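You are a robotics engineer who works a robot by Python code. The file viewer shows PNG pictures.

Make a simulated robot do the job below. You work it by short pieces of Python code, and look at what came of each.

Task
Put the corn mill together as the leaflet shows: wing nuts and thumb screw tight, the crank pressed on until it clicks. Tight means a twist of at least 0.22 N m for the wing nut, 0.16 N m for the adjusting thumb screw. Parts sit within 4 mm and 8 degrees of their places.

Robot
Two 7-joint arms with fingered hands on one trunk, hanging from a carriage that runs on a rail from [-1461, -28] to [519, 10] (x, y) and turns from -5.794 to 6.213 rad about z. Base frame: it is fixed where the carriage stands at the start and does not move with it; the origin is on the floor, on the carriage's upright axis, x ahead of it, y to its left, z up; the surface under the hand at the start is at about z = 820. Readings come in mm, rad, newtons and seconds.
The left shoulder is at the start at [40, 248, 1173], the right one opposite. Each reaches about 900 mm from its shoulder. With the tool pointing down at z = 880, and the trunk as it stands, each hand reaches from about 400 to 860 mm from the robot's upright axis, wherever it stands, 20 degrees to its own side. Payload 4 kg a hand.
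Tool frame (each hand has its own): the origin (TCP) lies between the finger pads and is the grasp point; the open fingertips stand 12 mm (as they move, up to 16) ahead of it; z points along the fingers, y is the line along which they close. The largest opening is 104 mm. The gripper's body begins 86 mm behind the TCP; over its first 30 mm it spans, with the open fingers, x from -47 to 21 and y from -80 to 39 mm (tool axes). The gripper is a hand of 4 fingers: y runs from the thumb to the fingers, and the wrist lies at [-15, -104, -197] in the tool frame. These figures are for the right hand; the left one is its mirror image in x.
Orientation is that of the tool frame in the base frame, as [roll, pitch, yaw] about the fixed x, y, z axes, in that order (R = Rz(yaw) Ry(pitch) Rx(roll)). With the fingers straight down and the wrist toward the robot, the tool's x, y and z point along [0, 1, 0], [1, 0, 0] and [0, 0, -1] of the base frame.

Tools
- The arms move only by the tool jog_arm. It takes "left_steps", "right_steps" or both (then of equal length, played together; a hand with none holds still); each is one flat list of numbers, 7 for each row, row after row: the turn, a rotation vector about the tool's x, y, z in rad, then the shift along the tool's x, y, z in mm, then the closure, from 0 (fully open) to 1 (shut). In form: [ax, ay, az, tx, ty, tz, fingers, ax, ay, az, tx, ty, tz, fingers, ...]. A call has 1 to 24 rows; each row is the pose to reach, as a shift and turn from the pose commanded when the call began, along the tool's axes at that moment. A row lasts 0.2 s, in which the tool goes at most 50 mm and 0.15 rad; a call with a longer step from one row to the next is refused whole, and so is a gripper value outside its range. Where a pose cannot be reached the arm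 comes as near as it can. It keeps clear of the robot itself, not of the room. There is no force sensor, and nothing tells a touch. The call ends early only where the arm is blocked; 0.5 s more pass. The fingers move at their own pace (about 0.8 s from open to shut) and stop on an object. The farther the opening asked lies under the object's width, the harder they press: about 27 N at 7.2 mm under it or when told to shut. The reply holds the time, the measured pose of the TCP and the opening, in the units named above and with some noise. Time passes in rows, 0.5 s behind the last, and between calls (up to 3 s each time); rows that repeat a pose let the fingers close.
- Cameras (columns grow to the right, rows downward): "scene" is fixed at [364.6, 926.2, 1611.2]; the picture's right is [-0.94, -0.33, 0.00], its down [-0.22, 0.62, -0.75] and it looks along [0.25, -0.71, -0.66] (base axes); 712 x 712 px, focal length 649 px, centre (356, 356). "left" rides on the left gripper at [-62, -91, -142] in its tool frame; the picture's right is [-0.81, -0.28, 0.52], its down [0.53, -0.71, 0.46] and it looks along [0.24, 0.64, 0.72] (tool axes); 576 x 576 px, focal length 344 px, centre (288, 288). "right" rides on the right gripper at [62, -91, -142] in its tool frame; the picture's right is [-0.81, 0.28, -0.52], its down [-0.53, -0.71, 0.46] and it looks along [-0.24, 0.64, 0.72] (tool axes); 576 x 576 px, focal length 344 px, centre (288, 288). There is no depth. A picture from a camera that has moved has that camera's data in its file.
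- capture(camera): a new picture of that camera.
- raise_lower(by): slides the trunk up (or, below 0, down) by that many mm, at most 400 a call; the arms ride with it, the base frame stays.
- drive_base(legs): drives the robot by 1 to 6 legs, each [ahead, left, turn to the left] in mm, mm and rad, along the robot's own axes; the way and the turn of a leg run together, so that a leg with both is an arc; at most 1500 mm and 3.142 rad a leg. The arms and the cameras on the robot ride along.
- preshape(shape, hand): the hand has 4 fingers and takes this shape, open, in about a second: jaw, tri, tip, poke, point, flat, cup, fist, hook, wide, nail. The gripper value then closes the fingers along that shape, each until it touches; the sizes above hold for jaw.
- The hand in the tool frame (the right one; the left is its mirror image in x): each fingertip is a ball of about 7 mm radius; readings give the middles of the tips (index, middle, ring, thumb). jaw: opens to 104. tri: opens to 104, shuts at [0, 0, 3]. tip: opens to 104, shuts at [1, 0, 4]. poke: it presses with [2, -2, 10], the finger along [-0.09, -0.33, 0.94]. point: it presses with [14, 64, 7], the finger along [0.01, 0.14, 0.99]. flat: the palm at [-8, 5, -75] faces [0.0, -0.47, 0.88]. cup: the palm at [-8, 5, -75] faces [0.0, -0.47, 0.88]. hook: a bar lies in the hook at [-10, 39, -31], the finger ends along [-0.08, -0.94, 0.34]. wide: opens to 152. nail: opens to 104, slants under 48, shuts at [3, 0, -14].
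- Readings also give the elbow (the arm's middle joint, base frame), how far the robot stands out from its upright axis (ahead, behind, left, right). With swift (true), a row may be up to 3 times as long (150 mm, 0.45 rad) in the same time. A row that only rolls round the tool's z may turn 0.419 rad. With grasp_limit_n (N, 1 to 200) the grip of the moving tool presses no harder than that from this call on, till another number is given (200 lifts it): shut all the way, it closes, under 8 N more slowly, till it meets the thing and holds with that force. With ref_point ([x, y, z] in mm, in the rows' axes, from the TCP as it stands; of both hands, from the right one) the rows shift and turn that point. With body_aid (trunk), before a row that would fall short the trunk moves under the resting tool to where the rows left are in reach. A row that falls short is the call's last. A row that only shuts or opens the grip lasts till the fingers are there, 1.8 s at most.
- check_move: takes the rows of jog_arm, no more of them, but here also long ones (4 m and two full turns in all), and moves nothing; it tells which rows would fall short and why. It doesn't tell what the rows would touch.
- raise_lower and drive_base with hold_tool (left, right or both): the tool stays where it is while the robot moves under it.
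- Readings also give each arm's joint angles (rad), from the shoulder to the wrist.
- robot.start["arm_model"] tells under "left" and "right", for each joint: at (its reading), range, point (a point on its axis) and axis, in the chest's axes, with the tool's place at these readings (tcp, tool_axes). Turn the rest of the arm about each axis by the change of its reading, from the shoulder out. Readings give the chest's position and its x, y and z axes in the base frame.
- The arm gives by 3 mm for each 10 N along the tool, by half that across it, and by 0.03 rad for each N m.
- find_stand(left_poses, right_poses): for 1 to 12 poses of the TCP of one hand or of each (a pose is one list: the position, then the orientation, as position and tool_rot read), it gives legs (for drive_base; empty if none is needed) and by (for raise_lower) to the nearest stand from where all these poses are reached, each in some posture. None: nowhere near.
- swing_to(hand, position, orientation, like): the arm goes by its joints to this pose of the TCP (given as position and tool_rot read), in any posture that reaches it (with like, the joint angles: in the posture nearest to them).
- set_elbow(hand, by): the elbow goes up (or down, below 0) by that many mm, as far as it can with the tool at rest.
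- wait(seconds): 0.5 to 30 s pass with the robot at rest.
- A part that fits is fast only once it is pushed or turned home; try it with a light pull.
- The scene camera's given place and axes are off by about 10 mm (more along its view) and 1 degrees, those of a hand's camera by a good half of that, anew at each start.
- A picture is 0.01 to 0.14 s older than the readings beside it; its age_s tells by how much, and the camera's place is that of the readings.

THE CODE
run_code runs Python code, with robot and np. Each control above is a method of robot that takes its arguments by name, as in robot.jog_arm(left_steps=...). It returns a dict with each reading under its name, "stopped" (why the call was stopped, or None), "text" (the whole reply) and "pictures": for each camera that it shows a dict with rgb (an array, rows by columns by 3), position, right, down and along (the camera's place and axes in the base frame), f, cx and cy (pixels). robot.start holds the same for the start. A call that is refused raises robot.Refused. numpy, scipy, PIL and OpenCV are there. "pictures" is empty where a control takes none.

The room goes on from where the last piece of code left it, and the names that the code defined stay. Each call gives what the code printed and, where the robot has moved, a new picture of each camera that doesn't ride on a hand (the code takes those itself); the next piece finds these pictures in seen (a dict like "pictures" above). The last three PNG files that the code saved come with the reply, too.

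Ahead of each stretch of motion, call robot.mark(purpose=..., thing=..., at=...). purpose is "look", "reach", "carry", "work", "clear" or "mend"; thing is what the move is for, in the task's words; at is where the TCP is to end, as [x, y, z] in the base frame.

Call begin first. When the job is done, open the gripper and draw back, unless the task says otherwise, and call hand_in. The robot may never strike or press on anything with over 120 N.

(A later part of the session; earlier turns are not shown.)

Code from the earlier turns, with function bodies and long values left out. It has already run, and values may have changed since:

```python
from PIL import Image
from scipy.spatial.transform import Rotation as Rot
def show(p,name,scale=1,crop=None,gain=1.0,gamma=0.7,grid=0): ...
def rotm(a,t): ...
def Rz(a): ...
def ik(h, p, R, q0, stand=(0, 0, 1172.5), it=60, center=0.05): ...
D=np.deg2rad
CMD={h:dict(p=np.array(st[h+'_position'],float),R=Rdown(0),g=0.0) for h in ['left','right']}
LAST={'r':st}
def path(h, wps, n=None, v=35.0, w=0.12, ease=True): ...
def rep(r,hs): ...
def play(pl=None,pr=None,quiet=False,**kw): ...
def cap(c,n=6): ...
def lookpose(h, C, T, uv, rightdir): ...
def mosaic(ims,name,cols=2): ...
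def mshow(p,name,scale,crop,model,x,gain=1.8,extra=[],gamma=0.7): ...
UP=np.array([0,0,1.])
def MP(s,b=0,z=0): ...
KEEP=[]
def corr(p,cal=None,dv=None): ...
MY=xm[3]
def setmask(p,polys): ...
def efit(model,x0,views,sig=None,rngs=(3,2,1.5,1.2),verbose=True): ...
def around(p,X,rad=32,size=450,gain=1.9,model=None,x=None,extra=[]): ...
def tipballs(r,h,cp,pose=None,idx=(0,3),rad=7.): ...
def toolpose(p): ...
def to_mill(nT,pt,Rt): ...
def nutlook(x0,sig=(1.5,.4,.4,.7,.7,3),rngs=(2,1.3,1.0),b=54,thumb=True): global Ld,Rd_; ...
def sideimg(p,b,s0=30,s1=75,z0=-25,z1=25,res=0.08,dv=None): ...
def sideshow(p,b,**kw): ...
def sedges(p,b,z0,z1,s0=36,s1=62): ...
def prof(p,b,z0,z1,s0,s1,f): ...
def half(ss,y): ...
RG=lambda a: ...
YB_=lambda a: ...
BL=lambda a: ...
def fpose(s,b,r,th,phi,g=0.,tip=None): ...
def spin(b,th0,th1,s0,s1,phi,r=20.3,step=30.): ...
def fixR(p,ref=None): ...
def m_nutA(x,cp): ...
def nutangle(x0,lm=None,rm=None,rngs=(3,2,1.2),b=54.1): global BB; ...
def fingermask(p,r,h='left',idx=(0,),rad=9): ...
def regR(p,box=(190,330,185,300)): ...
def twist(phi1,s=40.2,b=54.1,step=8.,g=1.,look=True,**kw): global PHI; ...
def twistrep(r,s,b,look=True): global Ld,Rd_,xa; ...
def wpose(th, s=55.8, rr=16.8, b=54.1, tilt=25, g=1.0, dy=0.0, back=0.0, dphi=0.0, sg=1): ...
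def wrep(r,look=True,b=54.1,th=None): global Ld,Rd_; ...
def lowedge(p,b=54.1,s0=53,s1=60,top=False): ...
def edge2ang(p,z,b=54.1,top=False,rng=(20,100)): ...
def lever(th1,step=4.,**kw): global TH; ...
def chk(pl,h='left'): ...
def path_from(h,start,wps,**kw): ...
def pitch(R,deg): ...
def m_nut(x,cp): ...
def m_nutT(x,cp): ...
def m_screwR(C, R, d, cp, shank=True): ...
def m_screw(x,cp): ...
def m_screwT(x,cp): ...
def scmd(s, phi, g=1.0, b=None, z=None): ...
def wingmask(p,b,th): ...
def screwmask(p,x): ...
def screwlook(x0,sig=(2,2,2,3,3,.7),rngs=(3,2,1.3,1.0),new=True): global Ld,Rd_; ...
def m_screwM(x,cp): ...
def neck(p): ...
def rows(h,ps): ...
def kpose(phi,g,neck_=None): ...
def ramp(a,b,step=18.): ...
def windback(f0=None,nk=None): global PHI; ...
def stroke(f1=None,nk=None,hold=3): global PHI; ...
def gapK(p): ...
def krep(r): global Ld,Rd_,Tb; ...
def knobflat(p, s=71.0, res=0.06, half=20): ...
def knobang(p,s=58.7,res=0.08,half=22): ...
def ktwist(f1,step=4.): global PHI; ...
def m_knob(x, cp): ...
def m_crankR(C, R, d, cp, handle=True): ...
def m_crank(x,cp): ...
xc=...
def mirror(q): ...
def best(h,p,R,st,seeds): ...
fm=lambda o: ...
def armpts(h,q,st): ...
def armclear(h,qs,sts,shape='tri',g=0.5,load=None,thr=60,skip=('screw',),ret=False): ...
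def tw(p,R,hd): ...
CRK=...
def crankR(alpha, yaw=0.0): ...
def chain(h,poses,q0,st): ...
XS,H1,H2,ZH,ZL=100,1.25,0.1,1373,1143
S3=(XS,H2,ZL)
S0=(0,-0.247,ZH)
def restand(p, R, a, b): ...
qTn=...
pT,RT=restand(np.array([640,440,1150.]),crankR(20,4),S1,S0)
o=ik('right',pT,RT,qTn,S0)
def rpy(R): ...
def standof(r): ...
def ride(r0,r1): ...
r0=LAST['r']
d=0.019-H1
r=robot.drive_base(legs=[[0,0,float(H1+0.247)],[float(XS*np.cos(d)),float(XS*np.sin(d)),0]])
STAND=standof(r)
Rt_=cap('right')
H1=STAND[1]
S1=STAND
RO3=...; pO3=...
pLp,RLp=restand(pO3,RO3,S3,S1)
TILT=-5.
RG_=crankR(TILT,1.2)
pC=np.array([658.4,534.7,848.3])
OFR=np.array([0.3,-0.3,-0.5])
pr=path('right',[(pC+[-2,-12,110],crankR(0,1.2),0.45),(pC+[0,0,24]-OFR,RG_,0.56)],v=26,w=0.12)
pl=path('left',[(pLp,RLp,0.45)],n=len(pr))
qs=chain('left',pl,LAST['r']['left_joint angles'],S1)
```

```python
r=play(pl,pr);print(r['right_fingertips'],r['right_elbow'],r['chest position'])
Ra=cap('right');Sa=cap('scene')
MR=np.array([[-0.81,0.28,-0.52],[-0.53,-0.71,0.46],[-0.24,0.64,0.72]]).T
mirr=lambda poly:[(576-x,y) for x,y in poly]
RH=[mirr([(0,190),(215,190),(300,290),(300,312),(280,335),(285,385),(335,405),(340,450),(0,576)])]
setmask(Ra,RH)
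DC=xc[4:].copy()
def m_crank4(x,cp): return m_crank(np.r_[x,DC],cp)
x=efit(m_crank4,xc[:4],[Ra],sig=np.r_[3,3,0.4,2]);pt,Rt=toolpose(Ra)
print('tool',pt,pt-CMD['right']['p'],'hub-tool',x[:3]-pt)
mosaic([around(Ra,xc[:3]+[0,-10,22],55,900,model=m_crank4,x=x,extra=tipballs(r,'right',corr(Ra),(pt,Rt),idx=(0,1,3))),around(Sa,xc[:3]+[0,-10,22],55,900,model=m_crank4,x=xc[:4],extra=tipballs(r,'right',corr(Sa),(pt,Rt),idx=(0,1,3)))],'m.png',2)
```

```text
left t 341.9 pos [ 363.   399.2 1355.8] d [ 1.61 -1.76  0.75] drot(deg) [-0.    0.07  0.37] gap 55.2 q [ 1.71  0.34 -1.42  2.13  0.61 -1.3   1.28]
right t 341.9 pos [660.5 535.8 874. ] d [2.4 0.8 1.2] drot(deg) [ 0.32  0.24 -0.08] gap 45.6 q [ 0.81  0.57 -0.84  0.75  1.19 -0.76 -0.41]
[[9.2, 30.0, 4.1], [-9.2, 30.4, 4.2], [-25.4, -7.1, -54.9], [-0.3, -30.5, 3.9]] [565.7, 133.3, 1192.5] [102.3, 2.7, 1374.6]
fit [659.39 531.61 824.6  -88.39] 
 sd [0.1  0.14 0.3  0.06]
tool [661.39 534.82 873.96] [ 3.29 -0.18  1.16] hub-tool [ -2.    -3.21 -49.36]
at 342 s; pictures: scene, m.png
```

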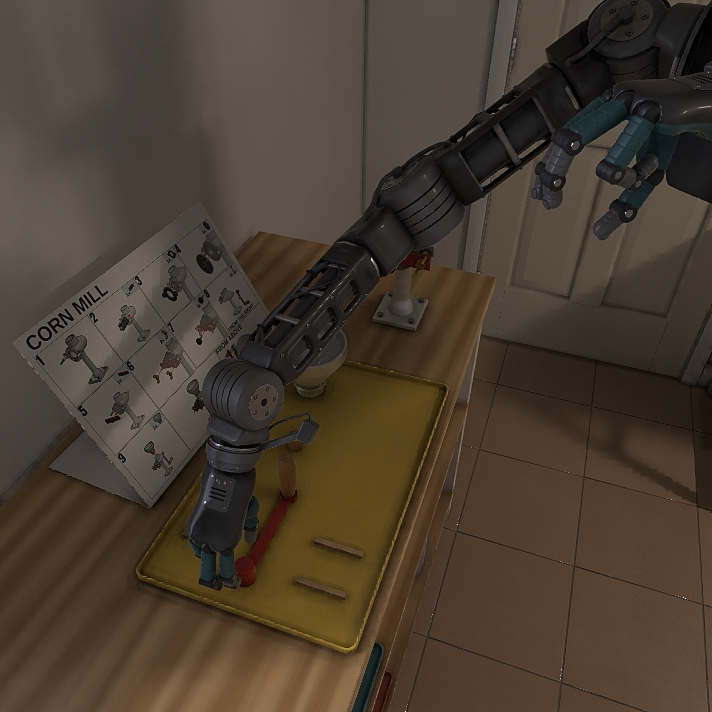

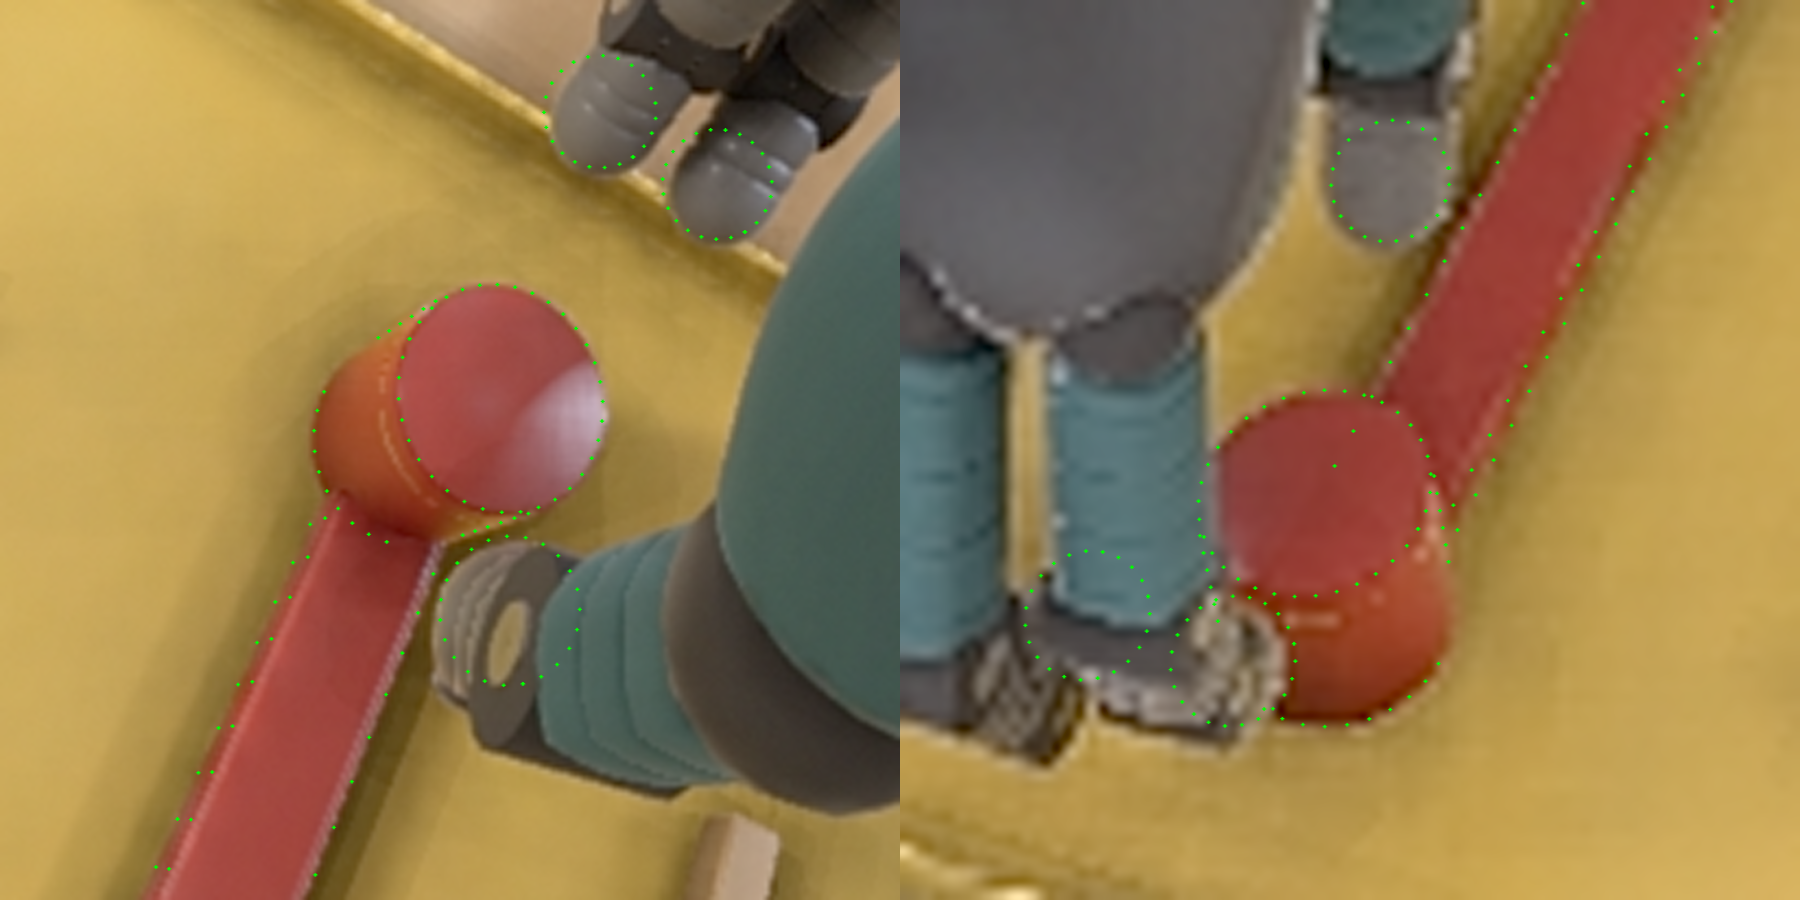

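```python
pg=CMD['right']['p']+[-1.7,-2.0,-25.0]
r=play(pr=path('right',[(pg,RG_,0.62)],n=4)+[(pg,RG_,0.62)]);print(r['right_fingertips'])
Rb=cap('right',4);setmask(Rb,RH);x=efit(m_crank4,xc[:4],[Rb],sig=np.r_[3,3,0.4,2]);pt,Rt=toolpose(Rb);print('hub top in tool',Rt.T@(x[:3]+[0,0,29.3]-pt))
r=play(pr=[(pg,RG_,1.0)]*6,grasp_limit_n=27);print(r['right_fingertips'])
Rb2=cap('right',4);Sb=cap('scene',4)
mosaic([around(Rb2,xc[:3]+[0,-10,18],50,900,model=m_crank4,x=x),around(Sb,xc[:3]+[0,-50,18],100,900,model=m_crank4,x=xc[:4])],'m.png',2)
```

```text
right t 343.5 pos [657.5 531.6 849.1] d [ 1.1 -1.4  1.3] drot(deg) [-0.13 -0.06 -0.13] gap 37.9 q [ 0.81  0.52 -0.83  0.64  1.21 -0.72 -0.48]
[[8.8, 27.2, 4.1], [-9.1, 27.4, 3.5], [-25.4, -7.1, -54.9], [0.2, -26.8, 3.4]]
fit [659.43 532.82 824.93 -89.79] 
 sd [0.11 0.17 0.34 0.06]
hub top in tool [-0.95 -0.66 -5.55]
right t 345.4 pos [657.3 531.7 848.9] d [ 0.9 -1.3  1.1] drot(deg) [ 0.04  0.   -0.02] gap 17.4 q [ 0.81  0.52 -0.83  0.64  1.21 -0.71 -0.48]
[[8.9, 16.2, 3.4], [-9.1, 16.4, 3.6], [-24.8, -5.6, -64.7], [1.2, -17.9, 2.5]]
at 345 s; pictures: scene, m.png
```

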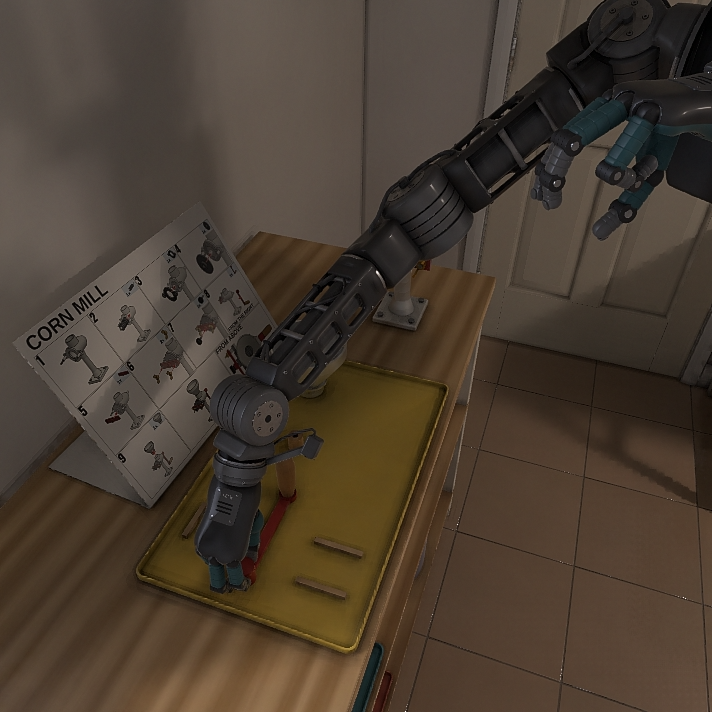

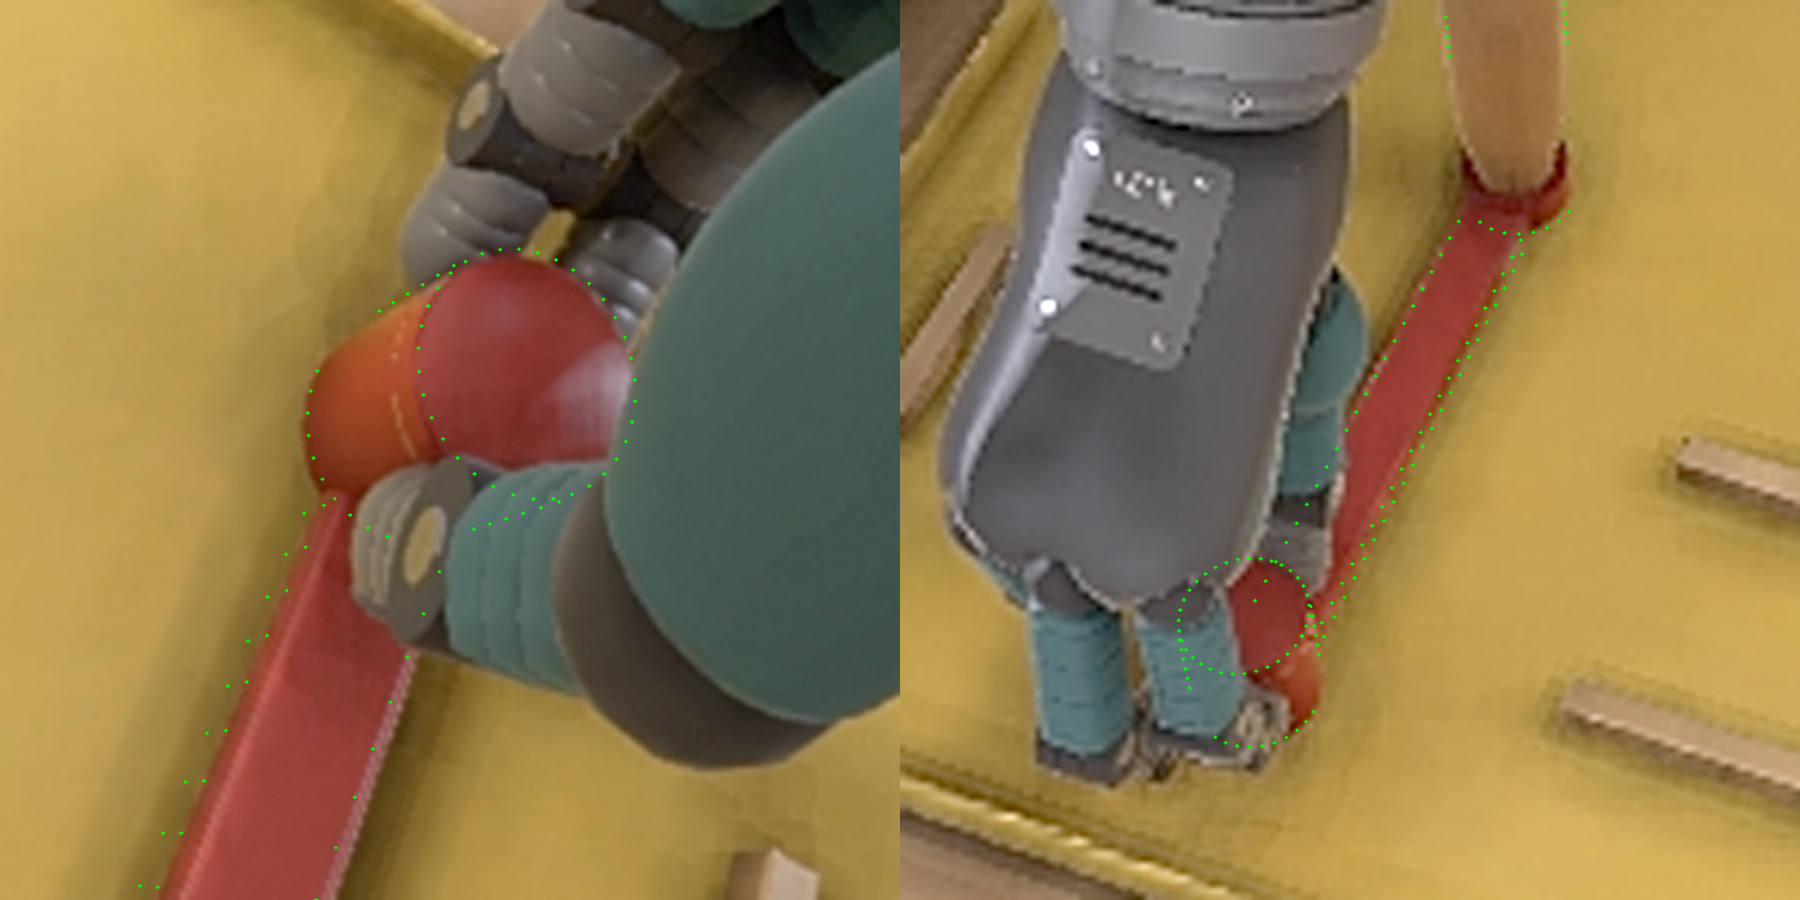

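```python
RMg=crankR(90+TILT,MY);q0=np.array(LAST['r']['right_joint angles'])
pK,RK=restand(MP(-235,0,25),RMg,S3,S1)
qK=ik('right',pK,RK,[0.48,0.85,-0.33,1.16,-0.03,1.61,1.55],S1)[0];print(pK,qK)
l1=path('right',[(pg+[0,0,12],crankR(TILT+2,1.2),1),(pg+[0,-5,70],crankR(TILT+18,1.2),1)],n=7)
qa=chain('right',l1,q0,S1)[-1]
def crank_ang(R):
    Rc=R@rotm(np.array([1.,0,0]),0);d=-R[:,1];return round(float(np.rad2deg(np.arcsin(-d[2])))),round(float(np.rad2deg(np.arcsin(R[2,0]))))
qs=[qa+(qK-qa)*t for t in np.linspace(0,1,15)[1:]]
for q in qs:
    p,R,S=armpts('right',q,S1);print(p.round(),R[:,2].round(2),crank_ang(R),S[7,:3].round())
armclear('right',qs,[S1]*len(qs),g=.8,load=CRK,thr=80,skip=('crank',))
```

```text
[ 582.5   392.84 1259.58] [ 0.51  0.91 -0.4   1.17 -0.04  1.59  1.54]
   err 0.0 margin 0.69 q [ 0.56  0.77 -0.69  1.16  1.23 -0.51 -0.36] elbow [ 596.   50. 1177.] min|q6| 0.51
[684. 549. 946.] [ 0.04  0.36 -0.93] (21, 0) [ 599.   48. 1178.]
[707. 566. 980.] [ 0.08  0.5  -0.86] (30, 1) [ 601.   45. 1180.]
[ 725.  578. 1018.] [ 0.1   0.63 -0.77] (39, 3) [ 603.   43. 1182.]
[ 735.  586. 1059.] [ 0.11  0.75 -0.66] (48, 5) [ 605.   40. 1184.]
[ 739.  588. 1100.] [ 0.09  0.84 -0.53] (57, 8) [ 607.   38. 1186.]
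[ 735.  585. 1141.] [ 0.04  0.92 -0.39] (65, 10) [ 609.   35. 1188.]
[ 724.  577. 1178.] [-0.05  0.97 -0.26] (72, 10) [ 611.   32. 1190.]
[ 707.  563. 1211.] [-0.16  0.98 -0.14] (77, 10) [ 613.   30. 1192.]
[ 686.  544. 1237.] [-0.29  0.96 -0.04] (81, 8) [ 615.   27. 1194.]
[ 663.  521. 1256.] [-0.44  0.9   0.02] (84, 6) [ 617.   25. 1196.]
[ 639.  494. 1267.] [-0.58  0.81  0.05] (86, 3) [ 619.   22. 1198.]
[ 616.  463. 1271.] [-0.72  0.69  0.04] (88, 1) [ 621.   20. 1200.]
[ 597.  429. 1268.] [-0.84  0.54 -0.01] (89, 0) [ 623.   17. 1202.]
[ 582.  393. 1260.] [-0.93  0.37 -0.09] (85, 0) [ 624.   15. 1204.]
   {('table', 'load'): (41, 0)} of 14
at 345 s; pictures: none, as the robot has not moved
```

```python
l2=[]
for t in np.linspace(0,1,21)[1:]:
    tt=t if t<0.9 else 0.9+0.1*np.sin((t-0.9)/0.1*np.pi/2)
    p,R,S=armpts('right',qa+(qK-qa)*t,S1);l2.append((p,R,1.))
print(max(np.linalg.norm(Rot.from_matrix(b[1]@a[1].T).as_rotvec()) for a,b in zip([l1[-1]]+l2,l2)),max(np.linalg.norm(b[0]-a[0]) for a,b in zip([l1[-1]]+l2,l2)))
if chk(l1+l2,'right'):
    robot.mark(purpose='carry',thing='crank',at=[float(v) for v in MP(-150,0,0)])
    r=play(pr=l1);print(r['right_fingertips'])
    Rc_=cap('right',3);Sc=cap('scene',3)
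    def m_crankT(x,cp):
        # socket face centre in the tool frame, rotvec(deg)
        R=Rot.from_rotvec(D(np.array(x[3:6]))).as_matrix()@np.array([[1,0,0],[0,-1,0],[0,0,-1.]])
        return m_crankR(np.array(x[:3]),R,DC,cp,handle=False)
    def toolviewR(p):
        q=dict(p);U,_,Vt=np.linalg.svd(MR);q['position']=np.array([62.,-91,-142]);q['right'],q['down'],q['along']=(U@Vt).T;KEEP.append(q);return q
    RHT=[mirr([(0,190),(215,190),(300,290),(300,312),(272,335),(274,362),(305,366),(322,378),(322,405),(300,415),(280,440),(0,576)])]
    T0=toolviewR(Rb2);T1=toolviewR(Rc_);setmask(T0,RHT);setmask(T1,RHT)
    c0=efit(m_crankT,np.array([-0.5,-3,23.6,5,0,0.]),[T0],sig=np.r_[2,2,.5,.5,.5,2]);c1=efit(m_crankT,c0,[T1],sig=np.r_[1,1,1,5,2,2],rngs=(5,3,2,1.2))
    mosaic([mshow(T0,None,3,(150,276,450,576),m_crankT,c0,gain=1.3),mshow(T1,None,3,(150,276,450,576),m_crankT,c1,gain=1.3)],'m.png',2)
```

```text
0.14406522608204964 31.244253475359066
    every row is in reach
right t 347.3 pos [658.7 526.6 917.6] d [ 2.3 -1.4 -0.2] drot(deg) [ 0.1  -0.23 -0.42] gap 15.4 q [ 0.59  0.8  -0.75  1.17  1.24 -0.48 -0.32]
[[9.4, 15.6, 2.6], [-10.2, 15.7, 4.4], [-25.2, -4.1, -65.7], [1.2, -17.9, 2.5]]
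fit [-0.98 -1.3  23.76  4.69  0.46  0.84] 
 sd [0.18 0.27 0.42 0.41 0.25 0.18]
fit [-2.18  1.96 23.17 -7.48  2.66  0.42] 
 sd [0.23 0.35 0.68 0.6  0.22 0.24]
at 347 s; pictures: scene, m.png
```

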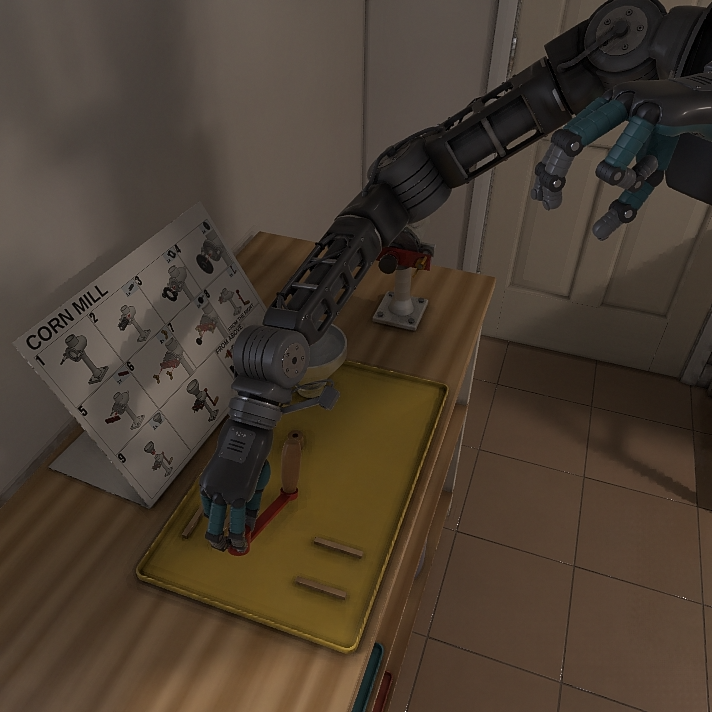

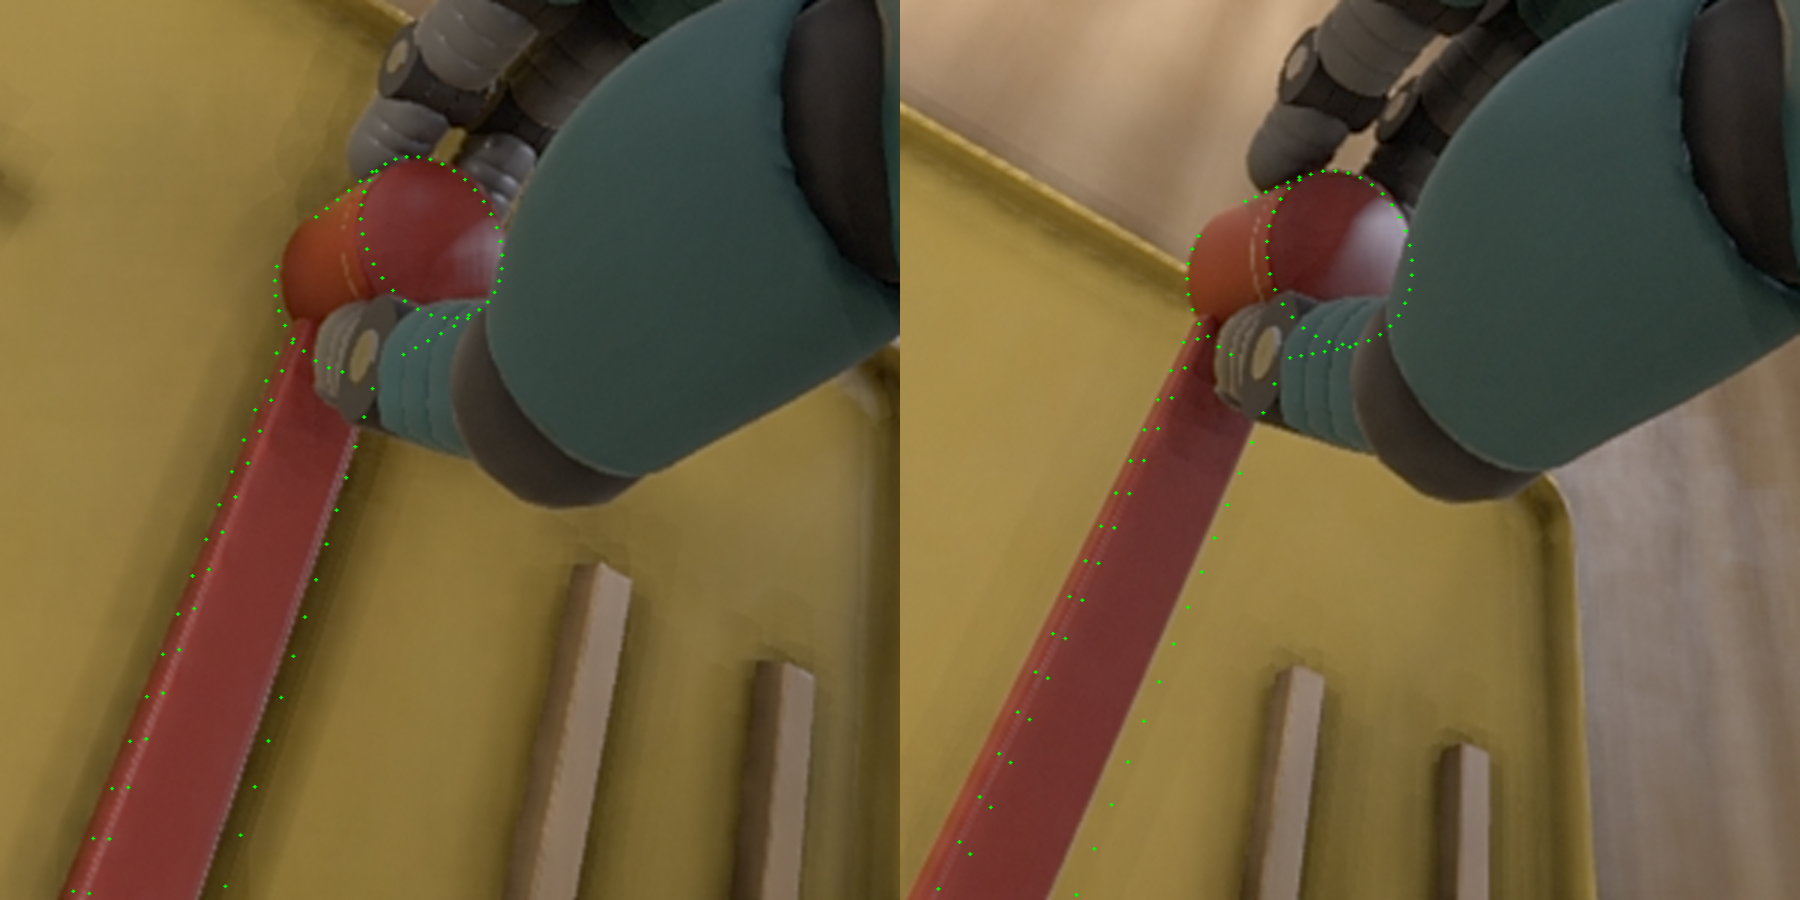

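```python
def m_crankW(x,cp):
    # socket face centre, swing, yaw, side tilt
    R=Rz(D(x[4]))@rotm(np.array([1.,0,0]),D(x[3]))@rotm(np.array([0,1.,0]),D(x[5]))@np.array([[-1,0,0],[0,-1,0],[0,0,1.]])
    return m_crankR(np.array(x[:3]),R,DC,cp,handle=cp['cam']!='right')
Rc_=cap('right',5);Sc=cap('scene',6)
setmask(Rc_,RHT);setmask(Sc,[[(190,380),(275,380),(270,510),(252,530),(240,555),(190,560)]])
xw=efit(m_crankW,np.array([660,532,895,27,1,0.]),[Rc_,Sc],sig=np.r_[3,3,3,6,3,3],rngs=(5,3,2,1.2))
def crankframe(x): return np.array(x[:3]),Rz(D(x[4]))@rotm(np.array([1.,0,0]),D(x[3]))@rotm(np.array([0,1.,0]),D(x[5]))@np.array([[-1,0,0],[0,-1,0],[0,0,1.]])
C,R=crankframe(xw);print('end',C+R[:,1]*154.8)
pt,Rt=toolpose(Rc_);FL=np.array([[1,0,0],[0,-1,0],[0,0,-1.]]);print('in tool',Rt.T@(C-pt),np.rad2deg(Rot.from_matrix(Rt.T@R@FL.T).as_rotvec()))
mosaic([mshow(Rc_,None,3,(150,276,450,576),m_crankW,xw,gain=1.3),around(Sc,[660,460,890],110,900,model=m_crankW,x=xw)],'m.png',2)
```

```text
fit [661.64 537.21 893.39  21.72  -1.65   0.78] 
 sd [0.12 0.18 0.24 0.23 0.1  0.19]
end [657.51 393.46 836.11]
in tool [-3.75  3.74 26.63] [-8.76  0.28  2.27]
at 347 s; pictures: m.png
```

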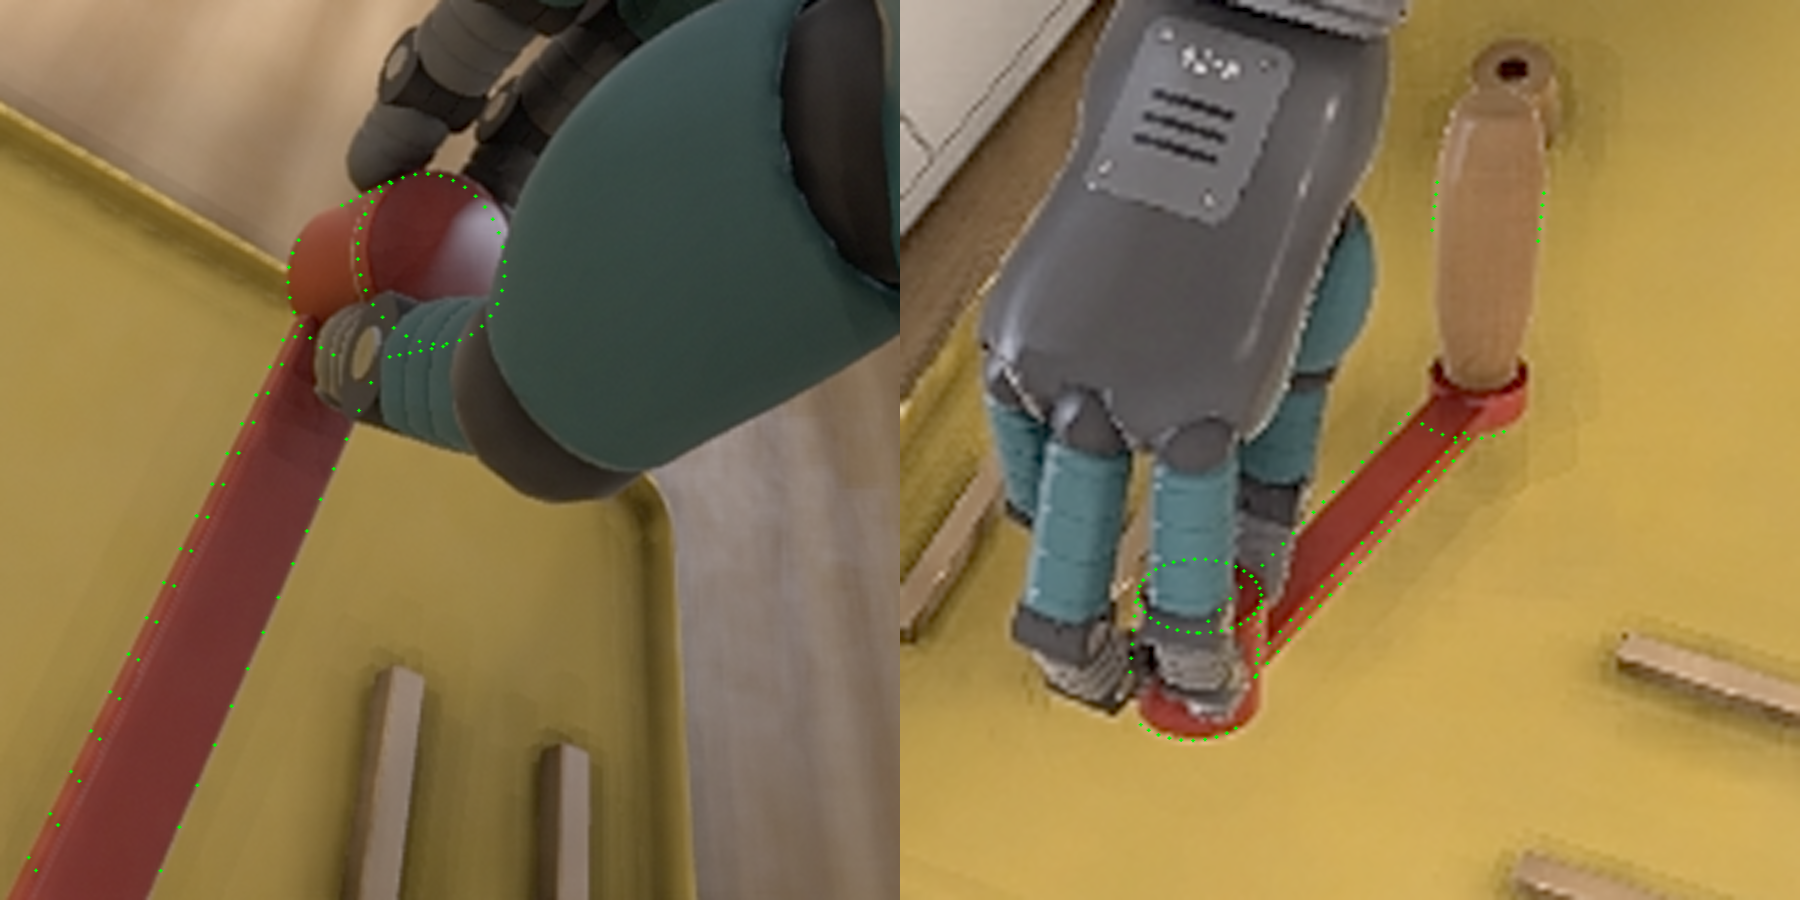

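```python
import inspect
ps_=cap('scene',4);pr_=cap('right',4);pl_=cap('left',4)
Image.fromarray(np.clip(ps_['rgb'],0,255).astype(np.uint8)).resize((1068,1068)).save('s.png')
Image.fromarray(np.clip(pr_['rgb']*1.3,0,255).astype(np.uint8)).resize((1000,1000)).save('r.png')
Image.fromarray(np.clip(pl_['rgb']*1.3,0,255).astype(np.uint8)).resize((1000,1000)).save('l.png')
```

```text
at 347 s; pictures: s.png, r.png, l.png
```

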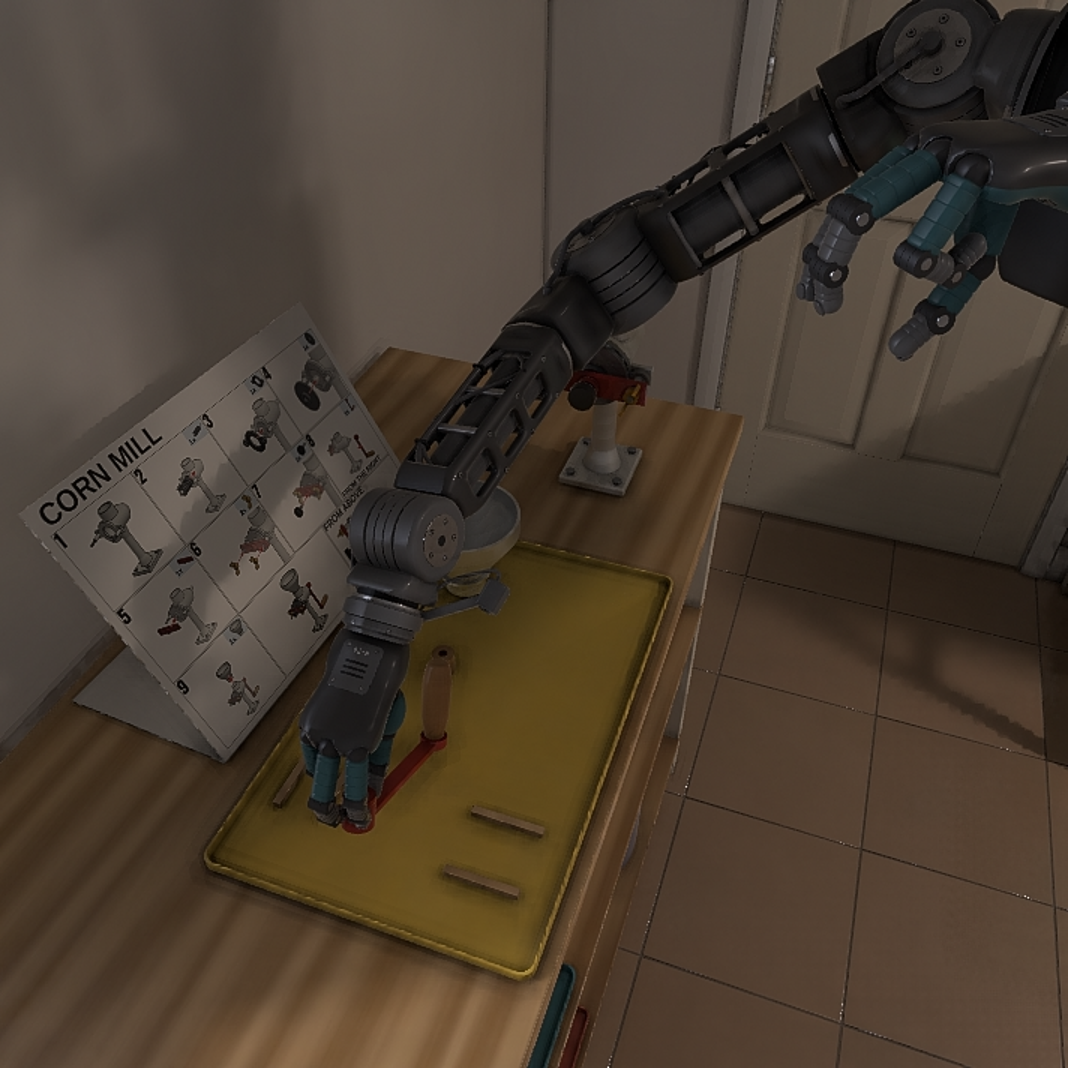

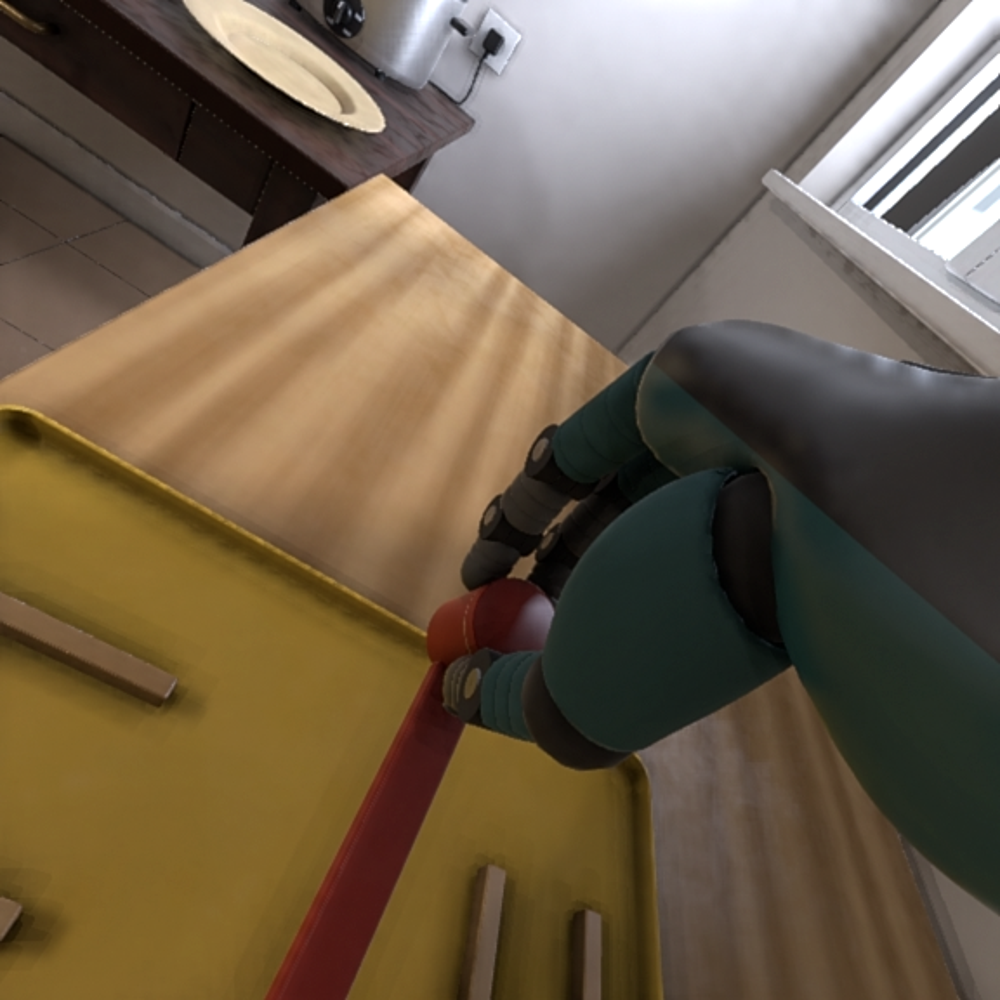

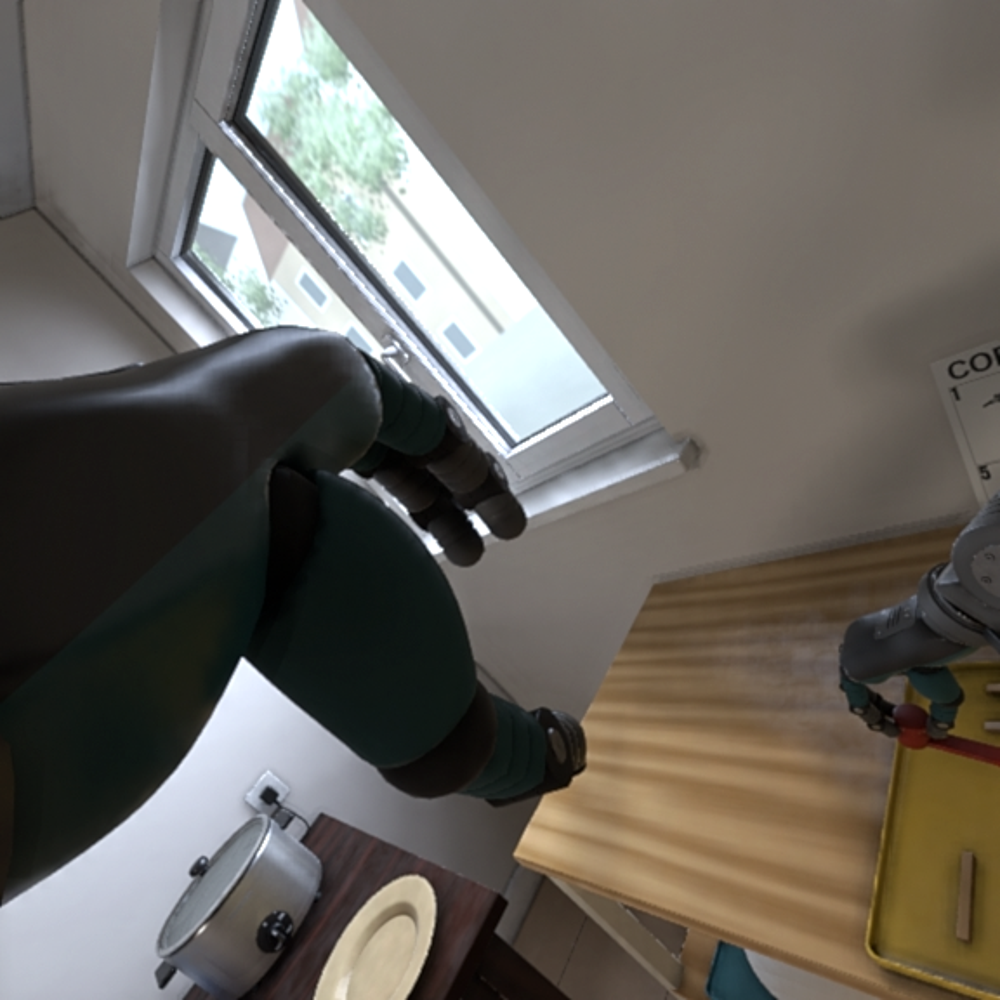

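```python
print(xw)
Cw,Rw=crankframe(xw)
Eend=Cw+Rw[:,1]*141
print(Cw,Eend)
ims=[around(ps_,Cw+[0,-60,0],rad=130,size=900,gain=2.3,model=m_crankW,x=xw),around(pl_,Cw+[0,-10,15],rad=70,size=900,gain=2.0,model=m_crankW,x=xw),
     around(pr_,Cw+[0,-10,15],rad=50,size=900,gain=2.0,model=m_crankW,x=xw),around(pl_,Cw+[0,-10,15],rad=70,size=900,gain=2.0)]
mosaic(ims,'m.png')
print({k:v for k,v in LAST['r'].items() if k not in('pictures','text')})
```

```text
[661.64 537.21 893.39  21.72  -1.65   0.78]
[661.64 537.21 893.39] [657.88 406.27 841.21]
{'stopped': None, 'time': 347.3, 'left_position': [362.8, 399.4, 1355.5], 'left_tool_rot': [2.56, -0.07, 2.252], 'left_finger_gap': 55.2, 'left_shape': 'tri', 'left_fingertips': [[-8.8, 35.1, 4.4], [9.1, 34.8, 4.4], [25.6, -7.7, -55.3], [0.0, -36.0, 3.2]], 'left_joint angles': [1.712, 0.342, -1.412, 2.128, 0.611, -1.299, 1.285], 'left_elbow': [-110.6, 436.3, 1422.7], 'right_position': [658.7, 526.6, 917.6], 'right_tool_rot': [2.913, 0.004, -3.128], 'right_finger_gap': 15.4, 'right_shape': 'tri', 'right_fingertips': [[9.4, 15.6, 2.6], [-10.2, 15.7, 4.4], [-25.2, -4.1, -65.7], [1.2, -17.9, 2.5]], 'right_joint angles': [0.588, 0.798, -0.754, 1.166, 1.237, -0.482, -0.318], 'right_elbow': [604.1, 52.1, 1185.2], "right joints allow a turn about the tool's z of": [0.0, 0.0], 'trunk travel left (down, up)': [-574.0, 189.0], 'robot x, y, heading': [100.5, 2.9, 1.275], 'stands out': [716.0, 94.0, 393.0, 545.0], 'chest position': [102.1, 1.9, 1371.3], 'chest axes': [[0.2937, 0.9559, -0.0001], [-0.9559, 0.2937, 0.0001], [0.0001, 0.0001, 1.0]]}
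at 347 s; pictures: m.png
```

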